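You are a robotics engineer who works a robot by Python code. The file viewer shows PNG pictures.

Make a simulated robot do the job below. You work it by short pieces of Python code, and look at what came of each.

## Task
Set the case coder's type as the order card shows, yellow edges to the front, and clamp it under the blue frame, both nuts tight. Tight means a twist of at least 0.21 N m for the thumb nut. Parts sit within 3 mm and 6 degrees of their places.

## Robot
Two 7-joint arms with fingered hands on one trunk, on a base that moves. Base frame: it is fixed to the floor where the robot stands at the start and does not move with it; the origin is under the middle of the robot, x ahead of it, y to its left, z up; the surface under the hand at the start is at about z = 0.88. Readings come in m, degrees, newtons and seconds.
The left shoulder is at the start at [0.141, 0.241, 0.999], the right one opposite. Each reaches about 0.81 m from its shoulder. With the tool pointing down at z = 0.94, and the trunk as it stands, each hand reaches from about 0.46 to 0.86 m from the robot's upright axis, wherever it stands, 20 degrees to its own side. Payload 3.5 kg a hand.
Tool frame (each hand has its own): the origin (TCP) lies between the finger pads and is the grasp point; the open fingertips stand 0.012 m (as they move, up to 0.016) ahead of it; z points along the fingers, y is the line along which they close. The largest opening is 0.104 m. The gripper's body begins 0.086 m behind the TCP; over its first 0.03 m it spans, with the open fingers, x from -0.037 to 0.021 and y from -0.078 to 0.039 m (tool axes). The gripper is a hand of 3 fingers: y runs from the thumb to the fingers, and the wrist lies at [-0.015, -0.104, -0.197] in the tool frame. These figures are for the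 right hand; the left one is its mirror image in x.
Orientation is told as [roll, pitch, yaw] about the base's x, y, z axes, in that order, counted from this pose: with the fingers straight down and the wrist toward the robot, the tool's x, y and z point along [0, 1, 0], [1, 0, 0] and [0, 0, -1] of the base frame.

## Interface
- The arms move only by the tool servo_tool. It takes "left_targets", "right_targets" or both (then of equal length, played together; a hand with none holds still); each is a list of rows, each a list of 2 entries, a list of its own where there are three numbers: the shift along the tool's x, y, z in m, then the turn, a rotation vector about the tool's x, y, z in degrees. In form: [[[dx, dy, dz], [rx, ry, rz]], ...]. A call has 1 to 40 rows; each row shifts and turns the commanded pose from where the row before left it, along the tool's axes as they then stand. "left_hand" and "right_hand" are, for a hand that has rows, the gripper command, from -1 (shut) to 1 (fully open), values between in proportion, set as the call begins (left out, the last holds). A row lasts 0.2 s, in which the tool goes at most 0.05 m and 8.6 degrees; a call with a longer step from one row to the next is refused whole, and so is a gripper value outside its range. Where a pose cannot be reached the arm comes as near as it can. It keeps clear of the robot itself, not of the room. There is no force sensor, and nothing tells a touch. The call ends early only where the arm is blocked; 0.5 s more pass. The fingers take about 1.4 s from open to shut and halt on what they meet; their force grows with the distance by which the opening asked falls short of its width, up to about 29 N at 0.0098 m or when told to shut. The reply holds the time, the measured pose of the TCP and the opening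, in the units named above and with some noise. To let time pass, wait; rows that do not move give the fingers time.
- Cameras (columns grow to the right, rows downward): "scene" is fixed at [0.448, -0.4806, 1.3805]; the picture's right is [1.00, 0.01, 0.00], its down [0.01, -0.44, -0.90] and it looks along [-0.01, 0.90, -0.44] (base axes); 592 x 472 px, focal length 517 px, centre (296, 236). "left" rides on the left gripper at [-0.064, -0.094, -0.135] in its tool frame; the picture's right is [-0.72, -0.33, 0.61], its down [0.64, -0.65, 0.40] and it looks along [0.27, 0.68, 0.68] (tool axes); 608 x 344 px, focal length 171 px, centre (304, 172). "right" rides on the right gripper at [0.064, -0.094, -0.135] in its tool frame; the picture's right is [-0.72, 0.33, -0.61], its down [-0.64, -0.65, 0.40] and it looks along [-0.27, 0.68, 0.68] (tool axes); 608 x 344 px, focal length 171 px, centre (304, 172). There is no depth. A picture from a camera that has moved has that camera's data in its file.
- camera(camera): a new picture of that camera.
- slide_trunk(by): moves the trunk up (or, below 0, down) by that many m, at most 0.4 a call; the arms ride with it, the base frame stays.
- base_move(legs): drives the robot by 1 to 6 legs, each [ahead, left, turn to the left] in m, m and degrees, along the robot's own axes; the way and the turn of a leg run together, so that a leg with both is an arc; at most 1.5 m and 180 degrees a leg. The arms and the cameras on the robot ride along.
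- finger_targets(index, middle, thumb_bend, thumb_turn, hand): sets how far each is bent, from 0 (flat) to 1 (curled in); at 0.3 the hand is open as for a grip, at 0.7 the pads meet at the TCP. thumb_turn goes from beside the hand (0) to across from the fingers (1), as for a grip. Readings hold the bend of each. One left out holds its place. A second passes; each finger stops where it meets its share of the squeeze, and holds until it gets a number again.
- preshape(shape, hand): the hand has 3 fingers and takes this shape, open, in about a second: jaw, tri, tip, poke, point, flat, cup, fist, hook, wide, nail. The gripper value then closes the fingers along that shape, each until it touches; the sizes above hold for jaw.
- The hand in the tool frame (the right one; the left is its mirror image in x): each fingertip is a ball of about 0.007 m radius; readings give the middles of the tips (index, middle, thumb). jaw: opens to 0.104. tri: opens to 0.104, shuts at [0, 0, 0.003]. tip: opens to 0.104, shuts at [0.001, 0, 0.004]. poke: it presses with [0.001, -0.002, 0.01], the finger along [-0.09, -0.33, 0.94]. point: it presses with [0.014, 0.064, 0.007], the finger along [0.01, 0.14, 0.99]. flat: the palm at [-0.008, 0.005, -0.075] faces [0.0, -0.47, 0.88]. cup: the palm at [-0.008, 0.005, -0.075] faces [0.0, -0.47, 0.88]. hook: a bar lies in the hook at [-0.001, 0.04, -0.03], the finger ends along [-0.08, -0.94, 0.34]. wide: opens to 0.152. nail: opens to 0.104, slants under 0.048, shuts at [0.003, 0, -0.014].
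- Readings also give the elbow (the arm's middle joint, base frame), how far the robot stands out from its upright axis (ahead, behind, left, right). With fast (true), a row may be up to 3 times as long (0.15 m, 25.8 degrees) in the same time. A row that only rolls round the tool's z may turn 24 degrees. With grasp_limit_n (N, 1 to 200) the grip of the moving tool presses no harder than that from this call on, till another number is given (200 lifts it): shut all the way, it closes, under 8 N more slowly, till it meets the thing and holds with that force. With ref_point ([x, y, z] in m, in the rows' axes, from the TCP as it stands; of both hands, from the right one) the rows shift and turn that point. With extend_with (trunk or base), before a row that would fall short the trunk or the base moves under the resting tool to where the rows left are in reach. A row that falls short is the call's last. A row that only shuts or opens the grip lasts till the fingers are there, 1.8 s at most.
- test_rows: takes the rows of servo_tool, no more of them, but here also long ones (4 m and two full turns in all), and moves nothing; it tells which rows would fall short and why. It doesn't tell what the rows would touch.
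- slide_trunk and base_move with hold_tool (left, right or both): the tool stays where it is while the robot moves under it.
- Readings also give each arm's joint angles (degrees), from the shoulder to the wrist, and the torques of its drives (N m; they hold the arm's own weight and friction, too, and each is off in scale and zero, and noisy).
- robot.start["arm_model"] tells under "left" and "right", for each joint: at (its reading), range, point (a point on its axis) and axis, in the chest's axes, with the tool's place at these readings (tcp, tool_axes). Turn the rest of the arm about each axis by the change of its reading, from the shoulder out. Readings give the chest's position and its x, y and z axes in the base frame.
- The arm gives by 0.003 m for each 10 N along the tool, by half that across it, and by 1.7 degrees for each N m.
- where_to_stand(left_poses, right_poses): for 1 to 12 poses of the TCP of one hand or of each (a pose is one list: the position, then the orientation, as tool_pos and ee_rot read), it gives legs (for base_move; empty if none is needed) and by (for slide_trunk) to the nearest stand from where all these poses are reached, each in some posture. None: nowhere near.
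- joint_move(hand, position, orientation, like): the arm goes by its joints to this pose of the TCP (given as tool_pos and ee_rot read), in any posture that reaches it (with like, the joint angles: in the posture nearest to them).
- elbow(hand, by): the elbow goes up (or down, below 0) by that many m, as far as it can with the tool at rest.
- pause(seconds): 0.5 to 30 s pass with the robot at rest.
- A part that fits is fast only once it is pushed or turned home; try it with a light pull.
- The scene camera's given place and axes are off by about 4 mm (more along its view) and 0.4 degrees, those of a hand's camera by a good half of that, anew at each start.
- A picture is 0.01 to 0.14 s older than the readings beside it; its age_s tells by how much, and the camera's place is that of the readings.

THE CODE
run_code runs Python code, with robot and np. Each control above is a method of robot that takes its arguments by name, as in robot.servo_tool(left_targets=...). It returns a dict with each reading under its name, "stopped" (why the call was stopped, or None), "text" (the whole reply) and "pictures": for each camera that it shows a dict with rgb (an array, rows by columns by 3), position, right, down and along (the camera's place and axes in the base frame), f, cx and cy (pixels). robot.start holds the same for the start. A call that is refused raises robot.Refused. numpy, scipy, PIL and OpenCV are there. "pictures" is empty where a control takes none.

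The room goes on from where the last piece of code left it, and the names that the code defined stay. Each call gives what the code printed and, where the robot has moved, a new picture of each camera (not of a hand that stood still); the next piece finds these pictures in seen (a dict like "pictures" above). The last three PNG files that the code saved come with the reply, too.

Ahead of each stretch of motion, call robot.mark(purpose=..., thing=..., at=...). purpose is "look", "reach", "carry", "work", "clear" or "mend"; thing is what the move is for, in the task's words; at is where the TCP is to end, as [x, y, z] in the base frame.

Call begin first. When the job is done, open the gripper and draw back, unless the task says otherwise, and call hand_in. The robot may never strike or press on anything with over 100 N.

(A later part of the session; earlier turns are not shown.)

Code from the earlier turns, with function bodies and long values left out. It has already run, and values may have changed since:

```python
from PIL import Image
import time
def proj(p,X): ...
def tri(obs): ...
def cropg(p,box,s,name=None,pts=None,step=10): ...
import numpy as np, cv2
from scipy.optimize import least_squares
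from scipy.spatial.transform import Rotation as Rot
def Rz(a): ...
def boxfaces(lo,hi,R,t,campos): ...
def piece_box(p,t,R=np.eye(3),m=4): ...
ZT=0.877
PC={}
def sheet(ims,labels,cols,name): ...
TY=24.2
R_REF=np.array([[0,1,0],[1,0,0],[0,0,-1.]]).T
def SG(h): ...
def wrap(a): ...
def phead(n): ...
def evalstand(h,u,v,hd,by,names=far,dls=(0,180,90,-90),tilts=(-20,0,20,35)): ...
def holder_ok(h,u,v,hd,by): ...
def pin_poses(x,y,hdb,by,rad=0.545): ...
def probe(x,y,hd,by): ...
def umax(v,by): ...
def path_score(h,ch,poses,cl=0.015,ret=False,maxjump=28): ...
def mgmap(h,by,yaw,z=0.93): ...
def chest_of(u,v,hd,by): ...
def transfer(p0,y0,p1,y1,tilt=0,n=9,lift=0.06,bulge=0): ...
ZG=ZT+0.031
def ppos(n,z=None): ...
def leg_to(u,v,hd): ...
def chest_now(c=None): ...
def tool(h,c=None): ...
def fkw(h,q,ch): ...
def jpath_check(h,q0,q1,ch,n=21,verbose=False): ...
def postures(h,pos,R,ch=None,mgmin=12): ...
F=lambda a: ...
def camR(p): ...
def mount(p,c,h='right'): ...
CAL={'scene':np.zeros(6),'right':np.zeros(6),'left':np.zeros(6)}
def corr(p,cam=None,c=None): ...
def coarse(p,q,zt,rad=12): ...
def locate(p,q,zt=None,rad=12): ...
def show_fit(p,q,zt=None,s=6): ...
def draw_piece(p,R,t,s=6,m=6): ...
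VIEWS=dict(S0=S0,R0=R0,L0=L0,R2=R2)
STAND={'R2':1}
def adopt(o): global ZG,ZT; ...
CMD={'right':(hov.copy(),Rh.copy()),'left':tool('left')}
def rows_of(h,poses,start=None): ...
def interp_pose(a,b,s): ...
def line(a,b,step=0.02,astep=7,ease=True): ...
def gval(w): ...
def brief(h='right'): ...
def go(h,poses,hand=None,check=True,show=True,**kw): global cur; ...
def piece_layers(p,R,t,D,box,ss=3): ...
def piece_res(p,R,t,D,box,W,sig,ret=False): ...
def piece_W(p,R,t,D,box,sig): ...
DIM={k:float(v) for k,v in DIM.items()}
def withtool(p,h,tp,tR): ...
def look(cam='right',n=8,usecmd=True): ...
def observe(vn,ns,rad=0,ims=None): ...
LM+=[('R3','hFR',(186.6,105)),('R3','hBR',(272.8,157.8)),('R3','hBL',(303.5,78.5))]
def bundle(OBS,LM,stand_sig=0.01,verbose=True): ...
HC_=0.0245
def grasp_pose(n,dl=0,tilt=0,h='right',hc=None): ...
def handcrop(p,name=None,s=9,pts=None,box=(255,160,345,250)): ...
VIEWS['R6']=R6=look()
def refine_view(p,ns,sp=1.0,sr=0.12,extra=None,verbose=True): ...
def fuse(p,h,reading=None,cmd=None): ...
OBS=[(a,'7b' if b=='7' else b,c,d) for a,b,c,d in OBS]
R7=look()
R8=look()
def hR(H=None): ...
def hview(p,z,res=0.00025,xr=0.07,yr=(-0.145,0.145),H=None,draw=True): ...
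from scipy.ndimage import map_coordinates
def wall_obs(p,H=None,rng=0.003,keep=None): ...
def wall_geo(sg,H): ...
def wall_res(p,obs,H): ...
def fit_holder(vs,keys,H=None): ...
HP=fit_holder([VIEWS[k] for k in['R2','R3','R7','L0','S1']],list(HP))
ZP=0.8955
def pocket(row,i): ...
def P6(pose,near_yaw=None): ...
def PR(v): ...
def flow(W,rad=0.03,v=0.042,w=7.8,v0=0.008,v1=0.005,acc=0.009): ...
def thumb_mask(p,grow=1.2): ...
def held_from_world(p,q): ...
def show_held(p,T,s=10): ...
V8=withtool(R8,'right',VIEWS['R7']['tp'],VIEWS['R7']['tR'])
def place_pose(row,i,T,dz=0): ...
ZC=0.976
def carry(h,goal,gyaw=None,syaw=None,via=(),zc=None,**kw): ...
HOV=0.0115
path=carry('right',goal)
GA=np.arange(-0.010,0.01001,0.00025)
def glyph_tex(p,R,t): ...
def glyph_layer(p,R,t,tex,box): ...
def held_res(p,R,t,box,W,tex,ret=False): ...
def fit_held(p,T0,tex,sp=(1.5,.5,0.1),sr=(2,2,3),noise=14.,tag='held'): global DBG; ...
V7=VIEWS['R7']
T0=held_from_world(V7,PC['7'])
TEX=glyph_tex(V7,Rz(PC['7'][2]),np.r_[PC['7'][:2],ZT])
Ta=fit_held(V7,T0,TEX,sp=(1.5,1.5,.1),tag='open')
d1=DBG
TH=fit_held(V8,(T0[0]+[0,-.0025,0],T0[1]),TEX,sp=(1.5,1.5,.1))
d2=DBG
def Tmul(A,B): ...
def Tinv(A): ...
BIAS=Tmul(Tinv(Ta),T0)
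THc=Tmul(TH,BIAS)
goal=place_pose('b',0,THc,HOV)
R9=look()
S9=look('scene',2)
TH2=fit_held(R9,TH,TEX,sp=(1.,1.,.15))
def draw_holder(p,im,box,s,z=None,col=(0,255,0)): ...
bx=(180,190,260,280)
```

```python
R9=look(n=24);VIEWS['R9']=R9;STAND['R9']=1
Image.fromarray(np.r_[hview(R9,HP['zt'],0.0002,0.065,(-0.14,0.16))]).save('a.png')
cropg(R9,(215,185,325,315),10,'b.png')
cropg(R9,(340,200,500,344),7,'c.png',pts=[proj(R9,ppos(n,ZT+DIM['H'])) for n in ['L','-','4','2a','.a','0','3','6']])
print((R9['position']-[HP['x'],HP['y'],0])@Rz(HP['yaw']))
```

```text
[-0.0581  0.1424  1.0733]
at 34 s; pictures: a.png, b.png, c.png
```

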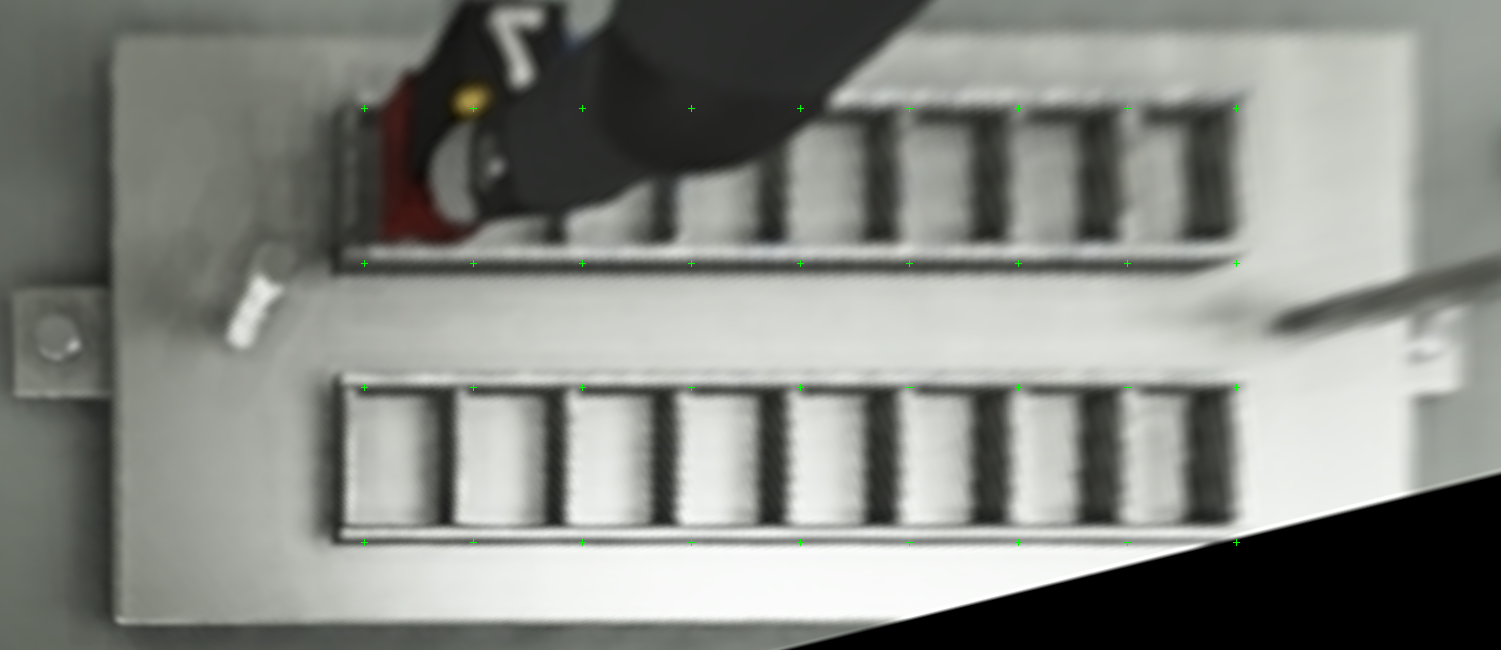

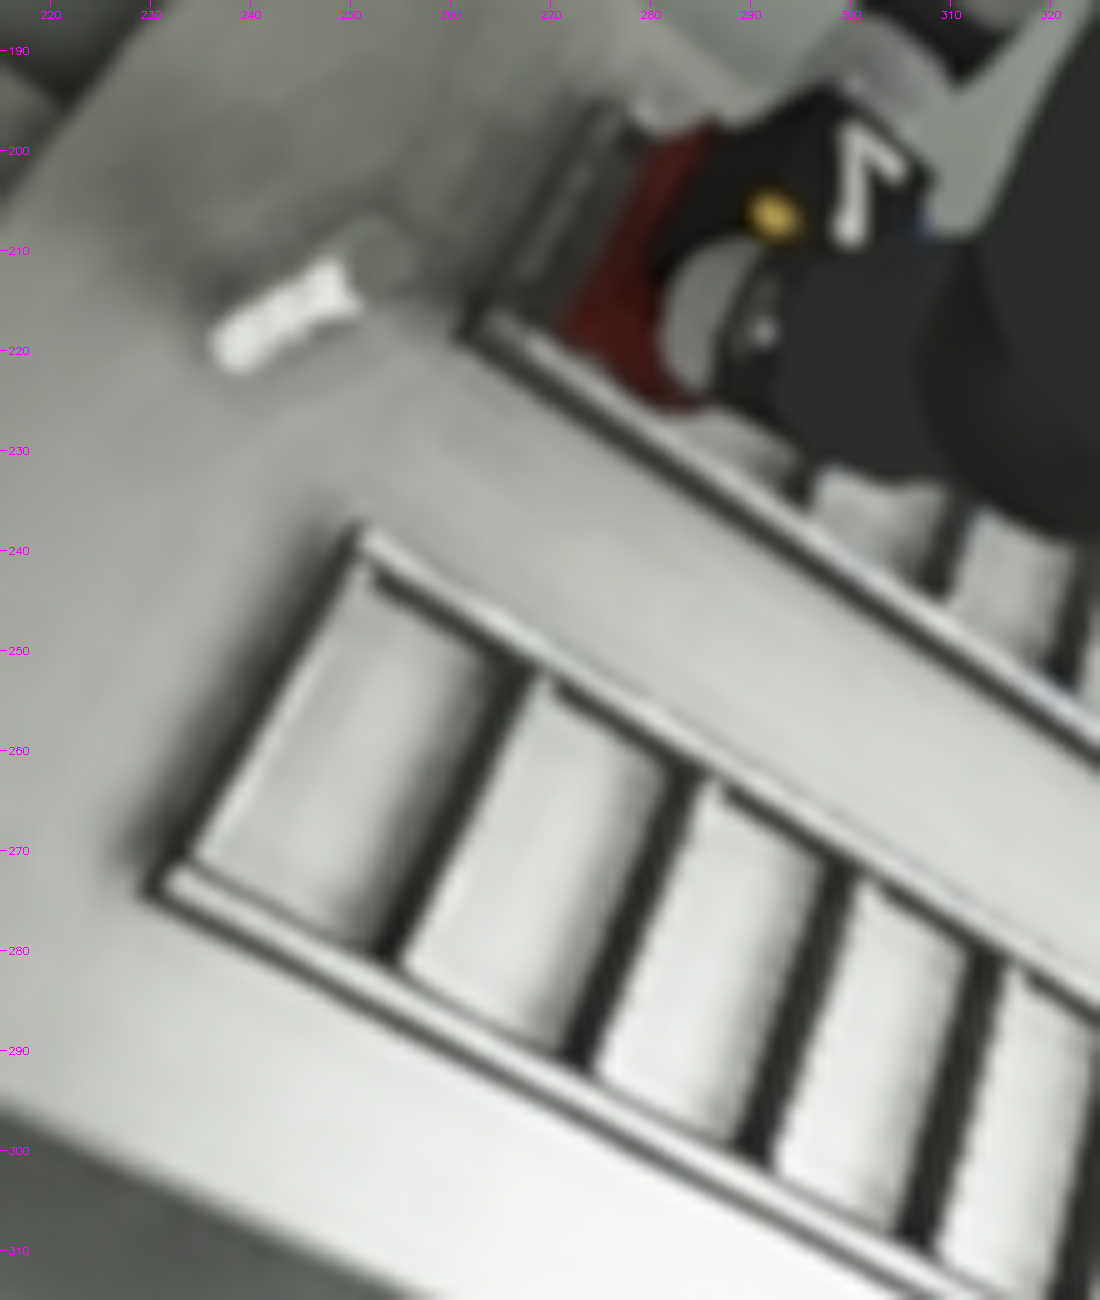

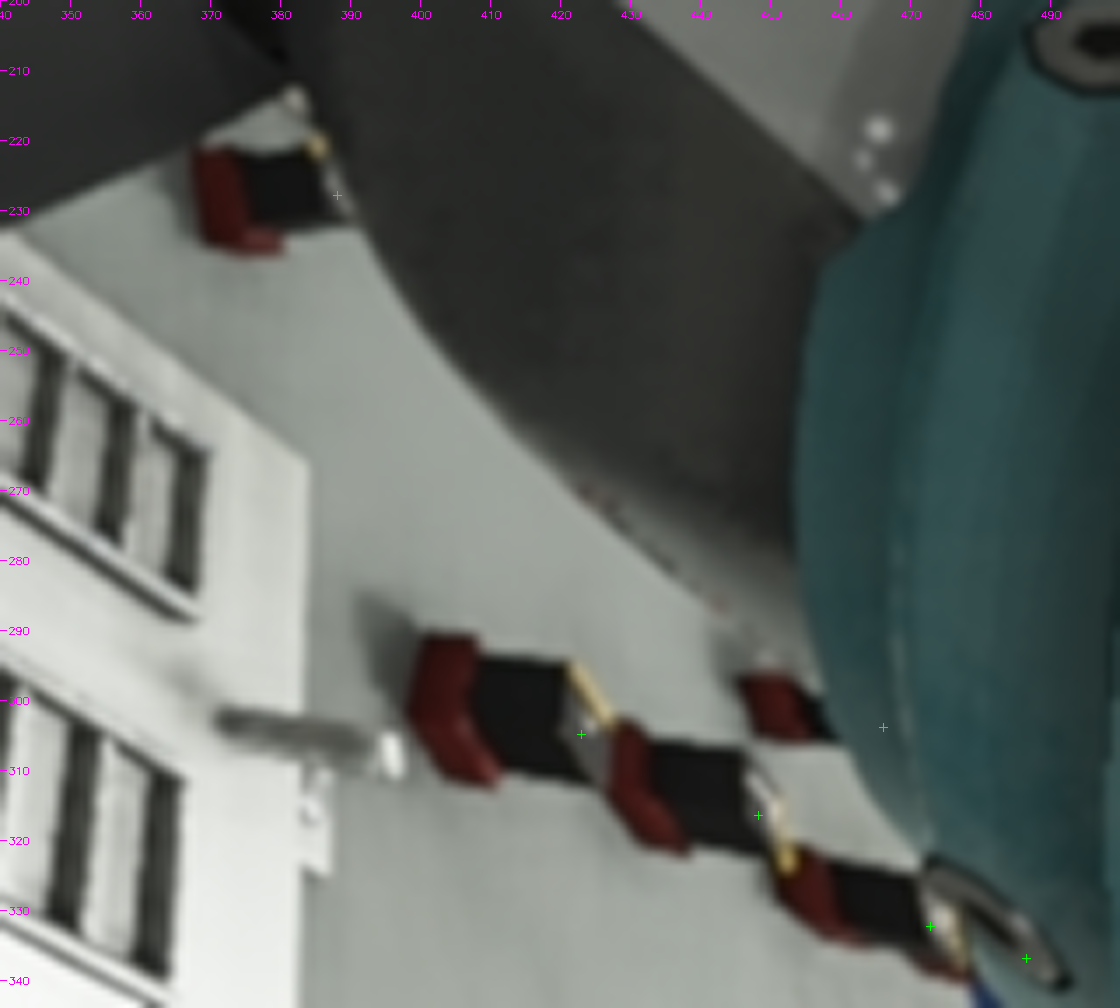

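```python
HP.update(zp=0.896,hw=0.006,tw=0.0024,PL=0.1275,PW=0.0575,sy=0.1065,sh=0.036,sr=0.003,pitch=0.022,ro=0.028,pl=0.0305)
def hand_mask(p):
    poly=np.array([[281,224],[279,213],[284,205],[294,196],[300,180],[308,167],[322,152],[343,135],[354,125],[380,124],[480,148],[608,135],[608,344],[478,344],[466,318],[452,293],[420,272],[398,252],[385,232],[380,216],[333,237],[322,241],[306,238],[292,232]],float)
    m=np.zeros((344,608),np.uint8);cv2.fillPoly(m,[np.int32(poly)],1)
    tips=p.get('state',{}).get('right_fingertips')
    if tips is None: tips=[[0.005,0.058,0.003],[-0.011,0.059,0.004],[0,-0.059,0.002]]
    for t,root in zip(tips,[[0,0.03,-0.06],[-0.011,0.03,-0.06],[0,-0.045,-0.06]]):
        t=np.array(t);mid=t+[0,0.012*np.sign(root[1]),-0.025] if t[2]>-0.02 else t
        for a,b,r0,r1 in[(t,mid,.011,.013),(mid,np.array(root),.013,.02)]:
            for s in np.linspace(0,1,8):
                X=p['tp']+p['tR']@(a+(b-a)*s);uv=proj(p,X);cv2.circle(m,(int(uv[0]),int(uv[1])),int((r0+(r1-r0)*s)*p['f']/((X-p['position'])@p['along'])*1.1+1),1,-1)
    return 1.-m
def piece_hull(p,R,t,grow=2):
    m=np.zeros(p['rgb'].shape[:2],np.uint8);D=DIM
    V=np.array([[a*l/2,b*D['bw']/2,c] for l,cs in[(D['bl'],(0,D['bh'])),(D['sl'],(D['H'],))] for c in cs for a in(-1,1) for b in(-1,1)])@R.T+t
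    if ((V-p['position'])@p['along']).min()>0.02: cv2.fillConvexPoly(m,cv2.convexHull(np.int32(np.clip(proj(p,V),-3000,3000))),1)
    return cv2.dilate(m,np.ones((2*grow+1,)*2,np.uint8))
def holder_labels(p,H,box,ss=4):
    R,t=hR(H);c=np.array(p['position']);x0,y0,x1,y1=box;L=np.zeros(((y1-y0)*ss,(x1-x0)*ss),np.uint8)
    def fill(V,k):
        if ((V-c)@p['along']).min()<0.01: return
        cv2.fillConvexPoly(L,np.int32(np.round(((proj(p,V)-[x0,y0])*ss-.5)*16)),k,8,4)
    for k,V in boxfaces([-H['PW'],-H['PL'],ZT],[H['PW'],H['PL'],H['zp']],R,t,c): fill(V,1 if k==1 else 2+(k//2-1))
    w=H['tw']/2;z0,z1=H['zp'],H['zp']+H['hw'];B=[]
    for s in(-1,1):
        for i in range(9): B.append(([s*H['ro']-H['pl']/2+w,(i-4)*H['pitch']-w,z0],[s*H['ro']+H['pl']/2-w,(i-4)*H['pitch']+w,z1],0))
        for e in(-1,1): B.append(([s*H['ro']+e*H['pl']/2-w,-4*H['pitch']-w,z0],[s*H['ro']+e*H['pl']/2+w,4*H['pitch']+w,z1],1))
    Fs=[(k,V,lng) for lo,hi,lng in B for k,V in boxfaces(lo,hi,R,t,c)]
    ch=(c-t)@R
    for k,V,lng in Fs:
        if lng and k>=4: fill(V,5 if k==4 else 7)
    for k,V,lng in Fs:
        if k in(2,3): fill(V,4 if k==2 else 8)
    for k,V,lng in Fs:
        if lng and k>=4:
            xx=((V[0]-t)@R)[0]
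            if abs(abs(xx)-H['ro'])>H['pl']/2: fill(V,5 if k==4 else 7)
    for k,V,lng in Fs:
        if k==1: fill(V,6)
    return L
def holder_W(p,H,box,extra=None):
    L=holder_labels(p,H,box,1);W=cv2.dilate((L>0).astype(np.uint8),np.ones((7,7),np.uint8)).astype(float);R,t=hR(H)
    m=np.ones(p['rgb'].shape[:2])
    if p['cam']=='right': m=hand_mask(p)
    for s in(-1,1):
        for V in [np.array([[a*.005,s*H['sy']+b*.005,z] for a in(-1,1) for b in(-1,1) for z in(H['zp'],H['zp']+H['sh']+.003)]),np.array([[a*.014,s*(H['PL']+b),z] for a in(-1,1) for b in(0,.025) for z in(ZT,ZT+.006)])]:
            V=V@R.T+t
            if ((V-p['position'])@p['along']).min()>0.02: cv2.fillConvexPoly(m,cv2.convexHull(np.int32(proj(p,V))),0)
    for Rp,tp in p.get('occ',[]): m=m*(1-piece_hull(p,Rp,tp))
    if 'hmask' in p: m=m*p['hmask']
    return W*m[box[1]:box[3],box[0]:box[2]]
def holder_box(p,H):
    R,t=hR(H);V=np.array([[a*H['PW'],b*H['PL'],z] for a in(-1,1) for b in np.linspace(-1,1,9) for z in(ZT,H['zp'])])@R.T+t
    V=V[((V-p['position'])@p['along'])>0.02];uv=proj(p,V);h,w=p['rgb'].shape[:2]
    return (int(max(0,uv[:,0].min()-5)),int(max(0,uv[:,1].min()-5)),int(min(w,uv[:,0].max()+6)),int(min(h,uv[:,1].max()+6)))
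def holder_layers(p,H,box):
    L=holder_labels(p,H,box);sz=(box[2]-box[0],box[3]-box[1])
    return np.stack([cv2.GaussianBlur(cv2.resize((L==k).astype(np.float32),sz,interpolation=cv2.INTER_AREA),(0,0),max(p['sig'],.45)) for k in range(9)],-1)
def holder_colors(p,Ls,W,box):
    I=p['rgb'][box[1]:box[3],box[0]:box[2]].astype(np.float32).mean(-1);s=max(6,0.07*max(I.shape));h,w=I.shape;sz=(max(4,int(w/s*2)),max(4,int(h/s*2)))
    sm=lambda a:cv2.GaussianBlur(cv2.resize(np.float32(a*W),sz,interpolation=cv2.INTER_AREA),(0,0),2)
    A=np.stack([np.stack([sm(Ls[...,i]*Ls[...,j]) for j in range(9)],-1) for i in range(9)],-1);b=np.stack([sm(Ls[...,i]*I) for i in range(9)],-1)
    g=np.linalg.solve(A.mean((0,1))+1e-5*np.eye(9),b.mean((0,1))+1e-5*I.mean())
    C=np.linalg.solve(A+2e-4*np.eye(9),(b+2e-4*g)[...,None])[...,0]
    return np.stack([cv2.resize(np.float32(C[...,k]),(w,h),interpolation=cv2.INTER_LINEAR) for k in range(9)],-1),I
def hp_(e,W):
    return (e-cv2.GaussianBlur(np.float32(e*W),(0,0),3)/(cv2.GaussianBlur(np.float32(W),(0,0),3)+1e-3))*W
STEP=dict(yaw=0.12)
def fit_holder2(vs,keys,H,local=('x','y'),iters=6,prior=None,Hs=None,verbose=True):
    """keys shared, local per view. Gauss-Newton."""
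    H=dict(H);Hs=Hs or [{k:H[k] for k in local} for p in vs];nk,nl=len(keys),len(local);N=nk+nl*len(vs);H00=dict(H)
    for it in range(iters):
        A=np.zeros((N,N));b=np.zeros(N);rm=[];dbg=[]
        for j,p in enumerate(vs):
            Hj={**H,**Hs[j]};box=holder_box(p,Hj);W=holder_W(p,Hj,box);Ls=holder_layers(p,Hj,box);C,I=holder_colors(p,Ls,W,box)
            M=(Ls*C).sum(-1);e=hp_(I-M,W);J=[]
            for k in list(keys)+list(local):
                d=STEP.get(k,0.0003);J.append((hp_(((holder_layers(p,{**Hj,k:Hj[k]+d},box)-holder_layers(p,{**Hj,k:Hj[k]-d},box))*C).sum(-1),W)/2).ravel())
            J=np.array(J).T;w=1/(1+(e.ravel()/12)**2)/400.;idx=list(range(nk))+list(range(nk+j*nl,nk+(j+1)*nl))
            A[np.ix_(idx,idx)]+=J.T@(J*w[:,None]);b[idx]+=J.T@(w*e.ravel());rm.append(round(float(np.sqrt((e**2).sum()/W.sum())),1))
            dbg.append(np.uint8(np.clip(np.c_[I,M*(.5+.5*W),128+3*e],0,255)))
            for m,k in enumerate(local):
                if prior and k in prior: i=nk+j*nl+m;d=STEP.get(k,.0003);A[i,i]+=(d/prior[k])**2;b[i]+=(H00[k]-Hj[k])*d/prior[k]**2
        dx=np.clip(np.linalg.solve(A+0.05*np.eye(N),b)*(1.5 if it<iters-2 else 1),-5,5)
        for i,k in enumerate(keys): H[k]+=float(dx[i]*STEP.get(k,.0003))
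        for j in range(len(vs)):
            for m,k in enumerate(local): Hs[j][k]+=float(dx[nk+j*nl+m]*STEP.get(k,.0003))
    global DBGH
    DBGH=[cv2.cvtColor(cv2.resize(d,None,fx=2,fy=2,interpolation=cv2.INTER_CUBIC),cv2.COLOR_GRAY2RGB) for d in dbg]
    if verbose: print({k:round(H[k],5) for k in keys},'rms',rm,'last step',np.abs(dx).max().round(2));print([{k:round(v,5) for k,v in h.items()} for h in Hs])
    return H,Hs
VIEWS['R9']['occ']=[(R9['tR']@TH2[1],R9['tp']+R9['tR']@TH2[0])]
hm=np.ones((344,608));cv2.fillPoly(hm,[np.int32([[300,235],[335,240],[350,255],[351,277],[332,284],[300,276]])],0);VIEWS['L0']['hmask']=hm
t0=time.time();HV_=['R2','R3','R7','L0','S1','R9']
H1,Hs=fit_holder2([VIEWS[k] for k in HV_],['PL','PW','pitch'],HP,local=('x','y'),iters=6)
H1,Hs=fit_holder2([VIEWS[k] for k in HV_],['PL','PW','pitch','ro','pl','tw','hw','yaw'],H1,local=('x','y','zp'),iters=6,Hs=[{**h,'zp':H1['zp']} for h in Hs],prior={'zp':0.001})
print(time.time()-t0);sheet([DBGH[i] for i in(0,2,3,5)],['R2','R7','L0','R9'],1,'a.png')
```

```text
{'PL': 0.12664, 'PW': 0.06071, 'pitch': 0.02197} rms [12.4, 12.7, 13.0, 9.5, 25.7, 14.1] last step 0.62
[{'x': 0.27419, 'y': 0.47764}, {'x': 0.27428, 'y': 0.47761}, {'x': 0.27372, 'y': 0.47829}, {'x': 0.27369, 'y': 0.47716}, {'x': 0.2733, 'y': 0.47778}, {'x': 0.27446, 'y': 0.48048}]
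{'PL': 0.12777, 'PW': 0.06071, 'pitch': 0.02196, 'ro': 0.02783, 'pl': 0.0306, 'tw': 0.00287, 'hw': 0.00787, 'yaw': 23.35675} rms [11.1, 11.5, 12.3, 9.5, 25.0, 10.6] last step 0.97
[{'x': 0.2736, 'y': 0.4786, 'zp': 0.89358}, {'x': 0.27341, 'y': 0.47919, 'zp': 0.89321}, {'x': 0.27296, 'y': 0.47953, 'zp': 0.89278}, {'x': 0.27361, 'y': 0.47725, 'zp': 0.89437}, {'x': 0.27339, 'y': 0.47756, 'zp': 0.89408}, {'x': 0.2739, 'y': 0.48157, 'zp': 0.89627}]
16.41282868385315
at 34 s; pictures: a.png
```

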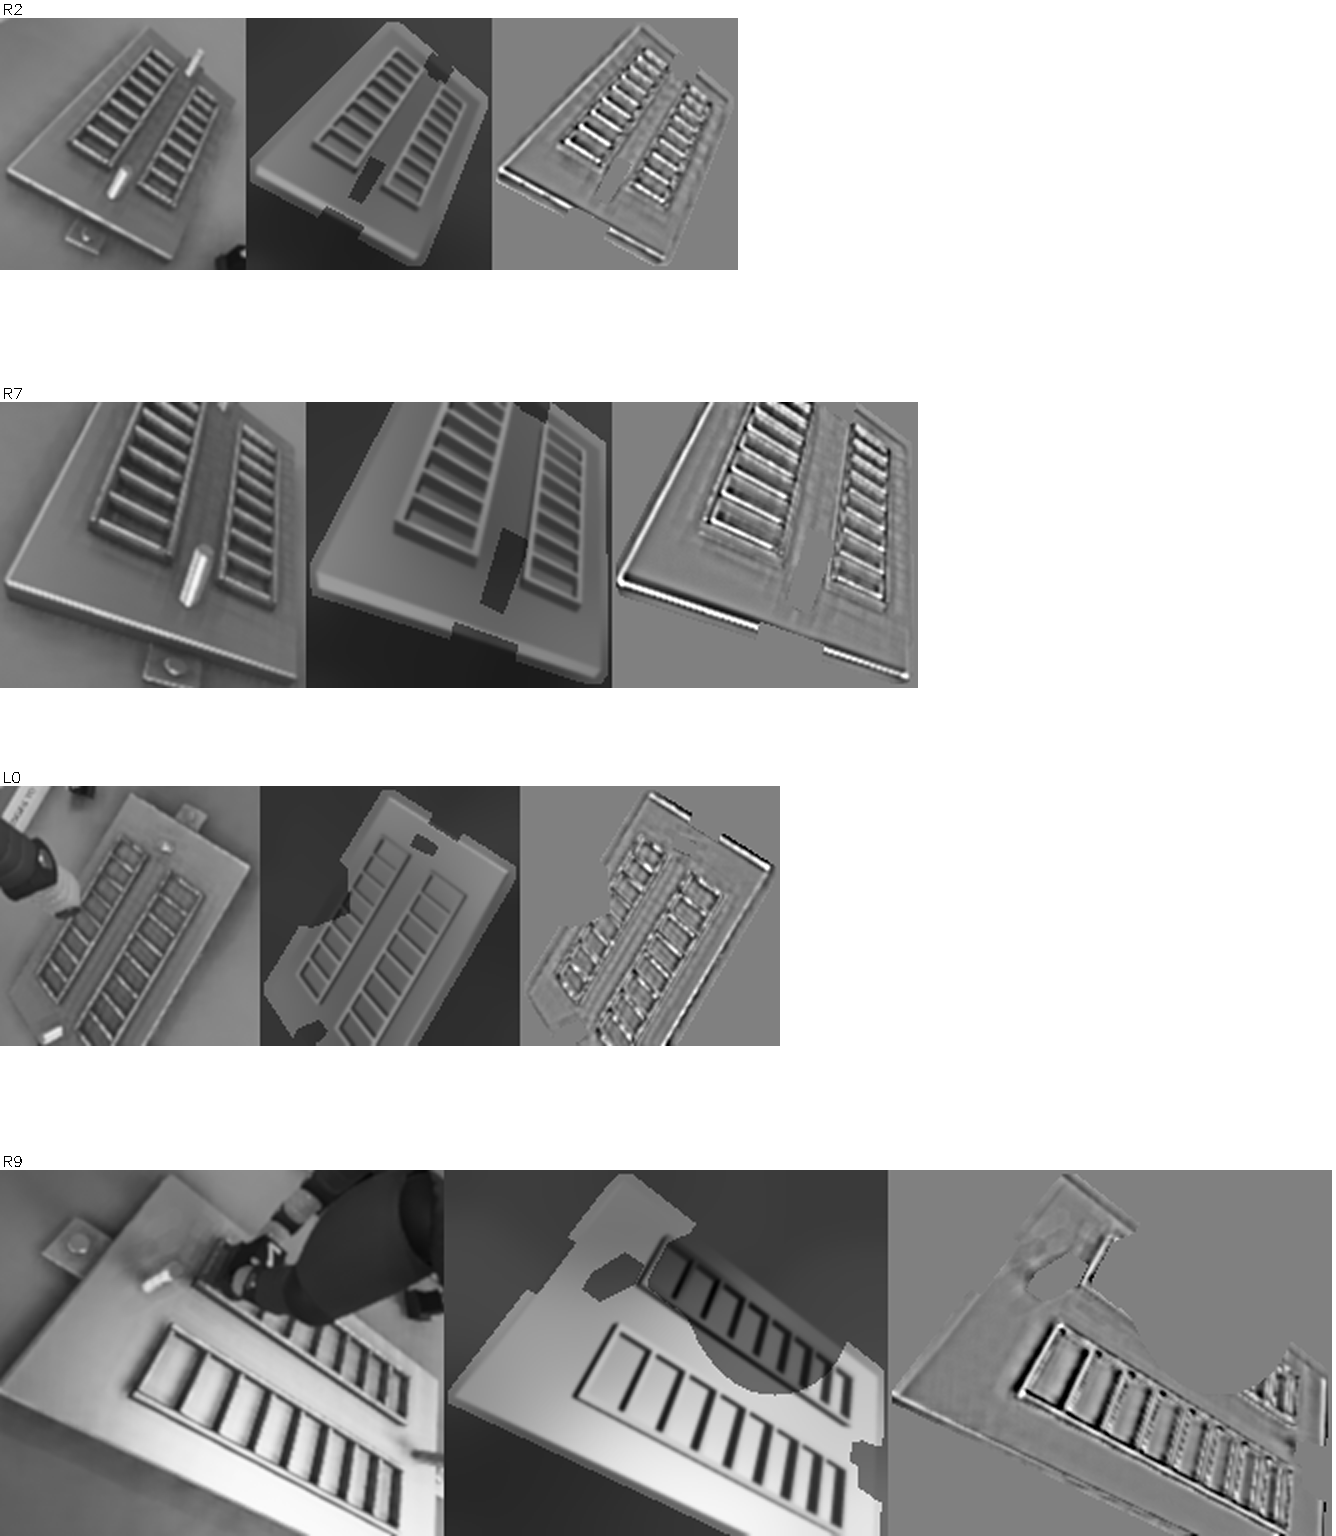

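```python
HP.update(H1);HP.update(x=0.2735,y=0.4785,zp=0.8945,hw=0.007);HP['zt']=HP['zp']+HP['hw']
HP['yaw']=23.33
def hand_mask(p):
    poly=np.array([[281,224],[279,213],[284,205],[294,196],[300,180],[308,167],[322,152],[343,135],[354,125],[380,124],[480,148],[608,135],[608,344],[478,344],[466,318],[452,293],[420,272],[398,252],[385,232],[380,216],[333,237],[322,241],[306,238],[292,232]],float)
    m=np.zeros((344,608),np.uint8);cv2.fillPoly(m,[np.int32(poly)],1)
    tips=p.get('state',{}).get('right_fingertips')
    if tips is None: tips=[[0.005,0.058,0.003],[-0.011,0.059,0.004],[0,-0.059,0.002]]
    for t,root in [(tips[0],[0,0.04,-0.04]),(tips[2],[0,-0.04,-0.04])]:
        t=np.array(t)
        for s in np.linspace(0,1,8):
            X=p['tp']+p['tR']@(t+(np.array(root)-t)*s);uv=proj(p,X);cv2.circle(m,(int(uv[0]),int(uv[1])),int((.009+.004*s)*p['f']/((X-p['position'])@p['along'])*1.1+1),1,-1)
    return 1.-m
HOBS={}
def holder_obs(vn):
    p=VIEWS[vn];H,Hs=fit_holder2([p],[],HP,local=('x','y','zp','yaw'),iters=6,prior={'zp':0.003});H={**HP,**Hs[0]};R,t=hR(H);L=[]
    W=holder_W(p,H,(0,0,p['rgb'].shape[1],p['rgb'].shape[0]))
    for a in(-1,1):
        for b in(-1,0,1):
            X=np.array([a*.035,b*.07,H['zp']+H['hw']]);uv=proj(p,X@R.T+t)
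            if 0<uv[0]<W.shape[1] and 0<uv[1]<W.shape[0] and W[int(uv[1]),int(uv[0])]>0: L.append((X[:2],uv))
    HOBS[vn]=L;return H
for k in HV_: holder_obs(k)
m=np.ones((344,608));m[:,387:]=0;m[:220]=0
p=VIEWS['R9'];ims=[]
for n,mk in [('4',m),('-',1-piece_hull(p,Rz(PC['L'][2]),np.r_[PC['L'][:2],ZT])*0),('L',1-piece_hull(p,Rz(PC['-'][2]),np.r_[PC['-'][:2],ZT]))]:
    pp=dict(p);pp['mask']=mk.astype(float)
    if n=='-': pp['mask']=pp['mask']*(1-piece_hull(p,Rz(PC['L'][2]),np.r_[PC['L'][:2],ZT])*(1-piece_hull(p,Rz(PC['-'][2]),np.r_[PC['-'][:2],ZT],0)))
    if n=='L': pp['mask']=pp['mask']*(1-piece_hull(p,Rz(PC['0'][2]),np.r_[PC['0'][:2],ZT])*(1-piece_hull(p,Rz(PC['L'][2]),np.r_[PC['L'][:2],ZT],0)))
    q,e=locate(pp,PC[n],rad=0);print(n,(q-PC[n])*[1e3,1e3,1],e);ims.append(show_fit(p,q));OBS.append(('R9',n,proj(p,[q[0],q[1],ZT+.02]),q[2]))
VIEWS['R7']=fuse(VIEWS['R7'],'right');VIEWS['R7']=withtool(VIEWS['R7'],'right',R7['tp'],R7['tR']);STAND['R7']=1
observe('R7',['L','-','4']);observe('R6',['L','-'])
holder_obs('R7')
sheet(ims,['']*3,3,'a.png')
def bundle(stand_sig=0.01,verbose=True,fixed_views=()):
    names=sorted({o[1] for o in OBS});lms=sorted({o[1] for o in LM});cams=['scene','right','left'];ns=max(STAND.values())
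    vs=sorted({v for v in [o[0] for o in OBS+LM]+list(HOBS) if VIEWS[v]['cam']!='scene'})
    x0=np.r_[np.concatenate([CAL[c] for c in cams]),ZT*1e3,HP['x']*1e3,HP['y']*1e3,HP['yaw'],(HP['zp']+HP['hw'])*1e3,0,np.zeros(3*ns),np.zeros(6*len(vs)),np.concatenate([PC[n][:2]*1e3 for n in names]),
       np.concatenate([tri([(VIEWS[v],*uv) for v,l,uv in LM if l==k])[0]*1e3 for k in lms])]
    def un(x):
        cal={c:x[6*i:6*i+6] for i,c in enumerate(cams)};zt=x[18]*1e-3;hp=x[19:24];so=x[24:24+3*ns].reshape(-1,3);k=24+3*ns
        pv={v:x[k+6*i:k+6*i+6] for i,v in enumerate(vs)};k+=6*len(vs)
        pp={n:x[k+2*i:k+2*i+2]*1e-3 for i,n in enumerate(names)};k+=2*len(names)
        return cal,zt,so,pp,{n:x[k+3*i:k+3*i+3]*1e-3 for i,n in enumerate(lms)},pv,hp
    def f(x):
        cal,zt,so,pp,ll,pv,hp=un(x);V={k:corr(VIEWS[k],None,cal[VIEWS[k]['cam']]+pv.get(k,0)) for k in vs+['S0','S1']};Rh=Rz(hp[2])
        def pr(v,X):
            if STAND.get(v,0): s=so[STAND[v]-1];X=Rz(s[2]*0.1)@X+[s[0]*1e-3,s[1]*1e-3,0]
            return proj(V[v],X)
        r=[(pr(v,np.r_[pp[n],zt+.02])-uv)/0.2 for v,n,uv,_ in OBS]+[(pr(v,ll[n])-uv)/0.6 for v,n,uv in LM]
        r+=[(pr(v,Rh@np.r_[X*(1+hp[4]*.01),hp[3]*1e-3]+[hp[0]*1e-3,hp[1]*1e-3,0])-uv)/0.5 for v,L in HOBS.items() for X,uv in L]
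        return np.r_[np.concatenate(r),hp[4]/.5,cal['scene']/[4,4,6,.4,.4,.4],cal['right']/[2.2,2.2,3,.25,.25,.25],cal['left']/[2.2,2.2,3,.25,.25,.25],so.ravel()/stand_sig,np.concatenate([pv[v]/[.35,.35,.35,.09,.09,.09] for v in vs])]
    r=least_squares(f,x0,loss='cauchy',f_scale=2.5,x_scale='jac',max_nfev=25);out=un(r.x)
    sd=np.sqrt(np.diag(np.linalg.inv(r.jac.T@r.jac)))
    if verbose:
        print('cost',r.cost,out[0],'zt',out[1],'holder',out[6],'stand',out[2]);print('sd',sd[:24+3*ns].round(2))
        k=2*len(OBS);e=r.fun[:k].reshape(-1,2)*.2;e2=r.fun[k:k+2*len(LM)].reshape(-1,2)*.6;k+=2*len(LM)
        print([(o[0],o[1],x.round(1).tolist()) for o,x in zip(OBS+LM,np.r_[e,e2]) if np.abs(x).max()>.6]);print('median',np.median(np.abs(e)))
        for v,L in HOBS.items(): print(v,(r.fun[k:k+2*len(L)].reshape(-1,2)*.5).mean(0).round(2),end=' ');k+=2*len(L)
        print()
    return out
o=bundle();print({k:v.round(2).tolist() for k,v in o[5].items()})
```

```text
{} rms [11.4] last step 0.27
[{'x': 0.27322, 'y': 0.47911, 'zp': 0.89369, 'yaw': 23.45826}]
{} rms [11.6] last step 0.31
[{'x': 0.27327, 'y': 0.47958, 'zp': 0.89354, 'yaw': 23.32382}]
{} rms [12.8] last step 0.15
[{'x': 0.27307, 'y': 0.47951, 'zp': 0.89329, 'yaw': 23.21161}]
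{} rms [9.5] last step 0.31
[{'x': 0.27374, 'y': 0.47767, 'zp': 0.89398, 'yaw': 23.30072}]
{} rms [25.2] last step 0.1
[{'x': 0.27347, 'y': 0.47802, 'zp': 0.8945, 'yaw': 23.23769}]
{} rms [11.1] last step 0.42
[{'x': 0.27401, 'y': 0.4814, 'zp': 0.89645, 'yaw': 23.38595}]
4 [2.2054 2.1155 0.8145] 5.578497756642488
- [ 2.4206 -0.0031  0.056 ] 9.968611237068256
L [ 3.9499 -1.4689  0.6588] 10.046823080433388
{} rms [12.8] last step 0.25
[{'x': 0.27337, 'y': 0.47987, 'zp': 0.89337, 'yaw': 23.06708}]
cost 23.850271873273577 {'scene': array([-3.272 ,  4.6038,  3.8211,  0.7175,  0.0035,  0.2475]), 'right': array([ 0.7216,  1.9497,  0.8285, -0.0129, -0.0196,  0.0334]), 'left': array([-0.2509, -2.5642, -1.5928,  0.0296,  0.0692,  0.1377])} zt 0.8829510105753853 holder [274.7242 479.3804  23.1799 900.6031   0.0635] stand [[-0.      0.     -0.0001]]
sd [1.37 2.06 1.7  0.08 0.08 0.07 1.19 0.92 1.32 0.1  0.08 0.08 1.41 1.39 1.52 0.14 0.15 0.12 1.87 0.53 0.5  0.14 1.86 0.27 0.01 0.01 0.01]
[('L0', 'hBR', [-0.1, 0.6]), ('R1', 'hBR', [0.7, -0.2]), ('R1', 'cTR', [-0.2, 0.9])]
median 0.042990209644415245
R2 [ 0.12 -0.05] R3 [-0.09  0.02] R7 [0.03 0.06] L0 [-0.16  0.06] S1 [ 0.01 -0.04] R9 [-0.05  0.15] 
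{'L0': [-0.01, -0.05, -0.02, 0.0, 0.01, 0.02], 'R0': [0.07, -0.17, -0.25, 0.0, -0.03, 0.08], 'R1': [0.03, 0.06, 0.07, -0.03, 0.09, -0.04], 'R2': [-0.0, 0.17, -0.31, -0.02, -0.01, 0.0], 'R3': [0.0, -0.14, 0.19, 0.03, 0.0, -0.02], 'R6': [0.01, 0.2, 0.01, -0.04, 0.0, -0.02], 'R7': [-0.09, -0.25, 0.23, 0.07, -0.02, -0.03], 'R9': [-0.0, 0.17, 0.04, -0.01, -0.03, 0.05]}
at 34 s; pictures: a.png
```

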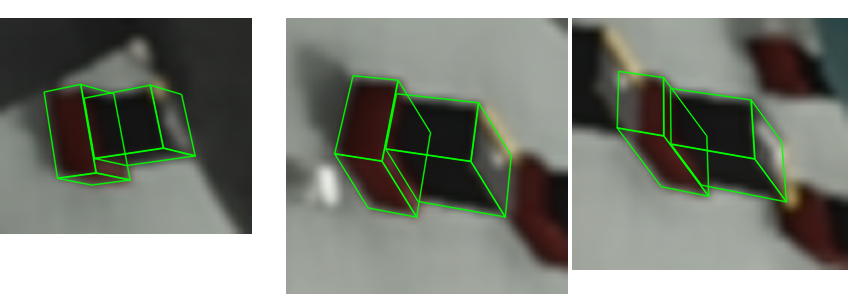

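```python
def adopt(o):
    global ZT,ZG,ZP
    for c in CAL: CAL[c]=o[0][c].copy()
    dz=o[1]-ZT;ZT=o[1];ZG=ZT+0.031
    for n,xy in o[3].items(): PC[n][:2]=xy
    for k in VIEWS: VIEWS[k]=corr(VIEWS[k])
    hp=o[6];HP.update(x=hp[0]*1e-3,y=hp[1]*1e-3,yaw=hp[2],zp=hp[3]*1e-3-HP['hw'],zt=hp[3]*1e-3);ZP=HP['zp']
adopt(o);HP['yaw']=23.27
V7=refine_view(corr(R7),['L','-','4'],.5);PC['7']=locate({**V7,'mask':thumb_mask(V7)},PC['7'],rad=0)[0];print(PC['7'],locate(corr(R6),PC['7'],rad=0)[0])
V8=withtool(R8,'right',V7['tp'],V7['tR']);T0=held_from_world(V7,PC['7']);TEX=glyph_tex(V7,Rz(PC['7'][2]),np.r_[PC['7'][:2],ZT])
Ta=fit_held(V7,T0,TEX,sp=(1.5,1.5,.1),tag='open');TH=fit_held(V8,(T0[0]+[0,-.0025,0],T0[1]),TEX,sp=(1.5,1.5,.1));R9=VIEWS['R9']
TH2=fit_held(R9,TH,TEX,sp=(1.,1.,.15))
def chroma(p):
    I=p['rgb'].astype(float);return {'rgb':np.uint8(np.clip(np.repeat(((I[...,0]-I[...,1])*5+40)[...,None],3,-1),0,255))}
bx=(265,188,315,233)
a,b=cropg(V8,bx,12),cropg(R9,bx,12);c,d=cropg(chroma(V8),bx,12),cropg(chroma(R9),bx,12)
sheet([a,b,np.dstack([a[...,1],b[...,1],b[...,1]]),c,d,np.dstack([c[...,1],d[...,1],d[...,1]])],['table','hover','','','',''],3,'a.png')
```

```text
view shift [-0.28  0.52 -0.07  0.   -0.    0.08] sd [0.11 0.08 0.2  0.09 0.12 0.06] res 0.4
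[ 0.4435  0.315  78.627 ] [ 0.4431  0.3153 80.0939]
open change [-0.14  0.28  0.2  -0.59 -0.14 -0.27] sd [0.06 0.08 0.08 0.24 0.29 0.28] grip pt [-1.02  0.9   5.02] foot [-1.09  1.14 29.52] rms 4.5
held change [-0.23  0.22  0.16 -2.45 -0.34 -2.39] sd [0.07 0.08 0.09 0.29 0.31 0.5 ] grip pt [-1.11 -1.65  4.98] foot [-1.24 -0.62 29.46] rms 4.9
held change [0.59 0.   0.29 4.57 2.15 2.51] sd [0.06 0.08 0.11 0.2  0.19 0.36] grip pt [-0.53 -1.65  5.28] foot [ 0.26 -2.56 29.75] rms 6.7
at 34 s; pictures: a.png
```

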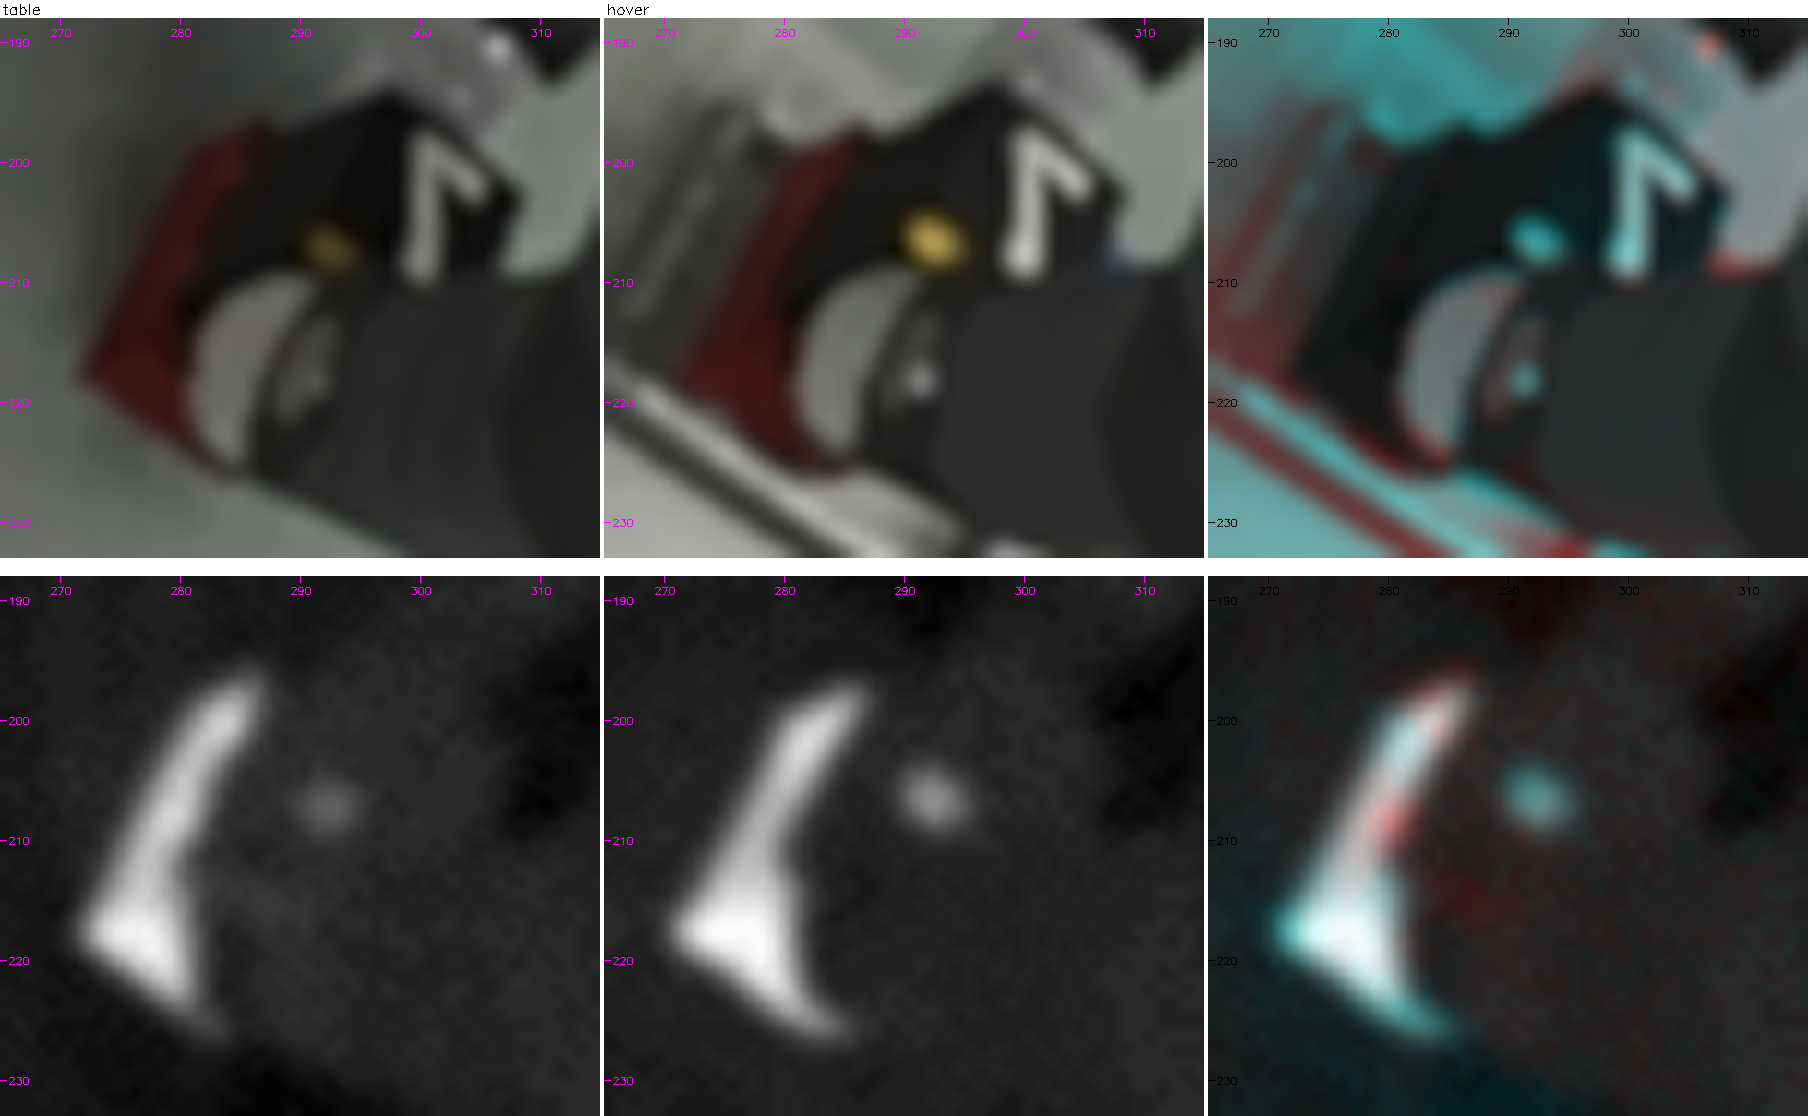

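```python
def Tblend(A,B,s): 
    c=np.array([0,0,HC_]);R=interp_pose(A,B,s)[1];g=(A[0]+A[1]@c)*(1-s)+(B[0]+B[1]@c)*s;return g-R@c,R
BIAS=Tmul(Tinv(Ta),T0);THc=Tblend(Tmul(TH,BIAS),Tmul(TH2,BIAS),0.3);print(THc[0]*1e3,np.degrees(Rot.from_matrix(THc[1]@T0[1].T).as_rotvec()))
def seen_holder(p,zsig=0.0006):
    H,Hs=fit_holder2([p],[],HP,local=('x','y','zp','yaw'),iters=6,prior={'zp':zsig,'yaw':0.15},verbose=False);H={**HP,**Hs[0]}
    print('holder seen - map: mm',((np.array([H['x']-HP['x'],H['y']-HP['y'],H['zp']-HP['zp']])@Rz(HP['yaw']))*1e3).round(2),'yaw',round(H['yaw']-HP['yaw'],2));return H
def pocketH(H,row,i):
    R,t=hR(H);return np.array([H['ro']*(1 if row=='b' else -1),(3.5-i)*H['pitch'],H['zp']])@R.T+t
def report(p,T,H,row,i):
    W=Tmul((p['tp'],p['tR']),T);R=Rz(H['yaw'])
    print('foot - pocket (back,left,up) mm',((W[0]-pocketH(H,row,i))@R*1e3).round(2),'turn',np.degrees(Rot.from_matrix(R.T@W[1]).as_rotvec()).round(1))
def corrected(p,T,H,row,i,dz,h='right'):
    want=Tmul((pocketH(H,row,i)+[0,0,dz],Rz(H['yaw'])),Tinv(T))
    return Tmul(CMD[h],Tmul(Tinv((p['tp'],p['tR'])),want))
H9=seen_holder(R9);report(R9,THc,H9,'b',0)
g=corrected(R9,THc,H9,'b',0,0.009);print(P6(g),P6(CMD['right']))
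go('right',line(CMD['right'],g,0.003,2))
R10=look(n=16);R10['occ']=[Tmul((R10['tp'],R10['tR']),THc)[::-1]];H10=seen_holder(R10);report(R10,THc,H10,'b',0);S10=look('scene',2)
def draw_walls(p,im,box,s,H):
    R,t=hR(H)
    for sg in(-1,1):
        for i in range(8):
            V=np.array([[sg*H['ro']+a*(H['pl']-H['tw'])/2,(3.5-i)*H['pitch']+b*(H['pitch']-H['tw'])/2,H['zp']+H['hw']] for a,b in[(-1,-1),(-1,1),(1,1),(1,-1)]])@R.T+t
            if ((V-p['position'])@p['along']).min()>.02: cv2.polylines(im,[np.int32(((proj(p,V)-box[:2])*s-.5)*16)],True,(0,255,255),1,cv2.LINE_AA,4)
    return im
def draw_on(p,im,box,s,W):
    D=DIM
    for lo,hi in [([-D['bl']/2,-D['bw']/2,0],[D['bl']/2,D['bw']/2,D['bh']]),([-D['sl']/2,-D['sw']/2,D['bh']],[D['sl']/2,D['sw']/2,D['H']])]:
        for k,V in boxfaces(lo,hi,W[1],W[0],p['position']): cv2.polylines(im,[np.int32(((proj(p,V)-box[:2])*s-.5)*16)],True,(0,255,0),1,cv2.LINE_AA,4)
    return im
def view_place(p,T,H,S=None,name='a.png'):
    bx=(250,182,322,244);W=Tmul((p['tp'],p['tR']),T);ims=[cropg(p,bx,9),draw_on(p,draw_walls(p,cropg(p,bx,9),bx,9,H),bx,9,W)]
    if S is not None:
        u,v=proj(S,W[0]+[0,0,.012]).astype(int);bx=(u-22,v-19,u+22,v+19);ims+=[cropg(S,bx,14),draw_on(S,draw_walls(S,cropg(S,bx,14),bx,14,H),bx,14,W)]
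    sheet(ims,['']*4,2,name)
view_place(R10,THc,H10,S10)
```

```text
[-0.6209 -1.7505 29.3762] [-0.4902  0.45   -1.3683]
holder seen - map: mm [0.05 1.11 1.6 ] yaw -0.03
foot - pocket (back,left,up) mm [-1.75 -2.46 10.4 ] turn [ 0.6  1.4 -2.3]
[ 0.2712  0.5632  0.9336 -0.4195 -0.4753  0.4279] [ 0.2714  0.5602  0.9349 -2.6842  0.0632  1.8444]
t 34.7 stopped None | right pos [0.2711 0.563  0.9333] rpy [-0.4, 0.4, 23.6] err mm [-0.1 -0.2 -0.3] deg [ 0.1  0.  -0.2] w 0.0116
   q [17.4, -0.7, -40.5, 84.7, -24.2, -83.8, 68.0] elbow(t) [0.262 0.134 1.122] tau [9.14, -3.37, 1.33, 4.96, -0.52, 0.38, 0.1]
   tips [[0.0006, 0.0125, 0.0028], [-0.0091, -0.003, -0.058], [0.0003, -0.0161, 0.0028]] [0.65, 1.0, 0.64, 1.0]
    ["right joints allow a turn about the tool's z of: [10.0, -160.0]"]
holder seen - map: mm [0.06 1.95 1.52] yaw 0.1
foot - pocket (back,left,up) mm [ 0.16 -1.24  9.06] turn [-0.  -0.  -0.2]
at 35 s; pictures: scene, a.png
```

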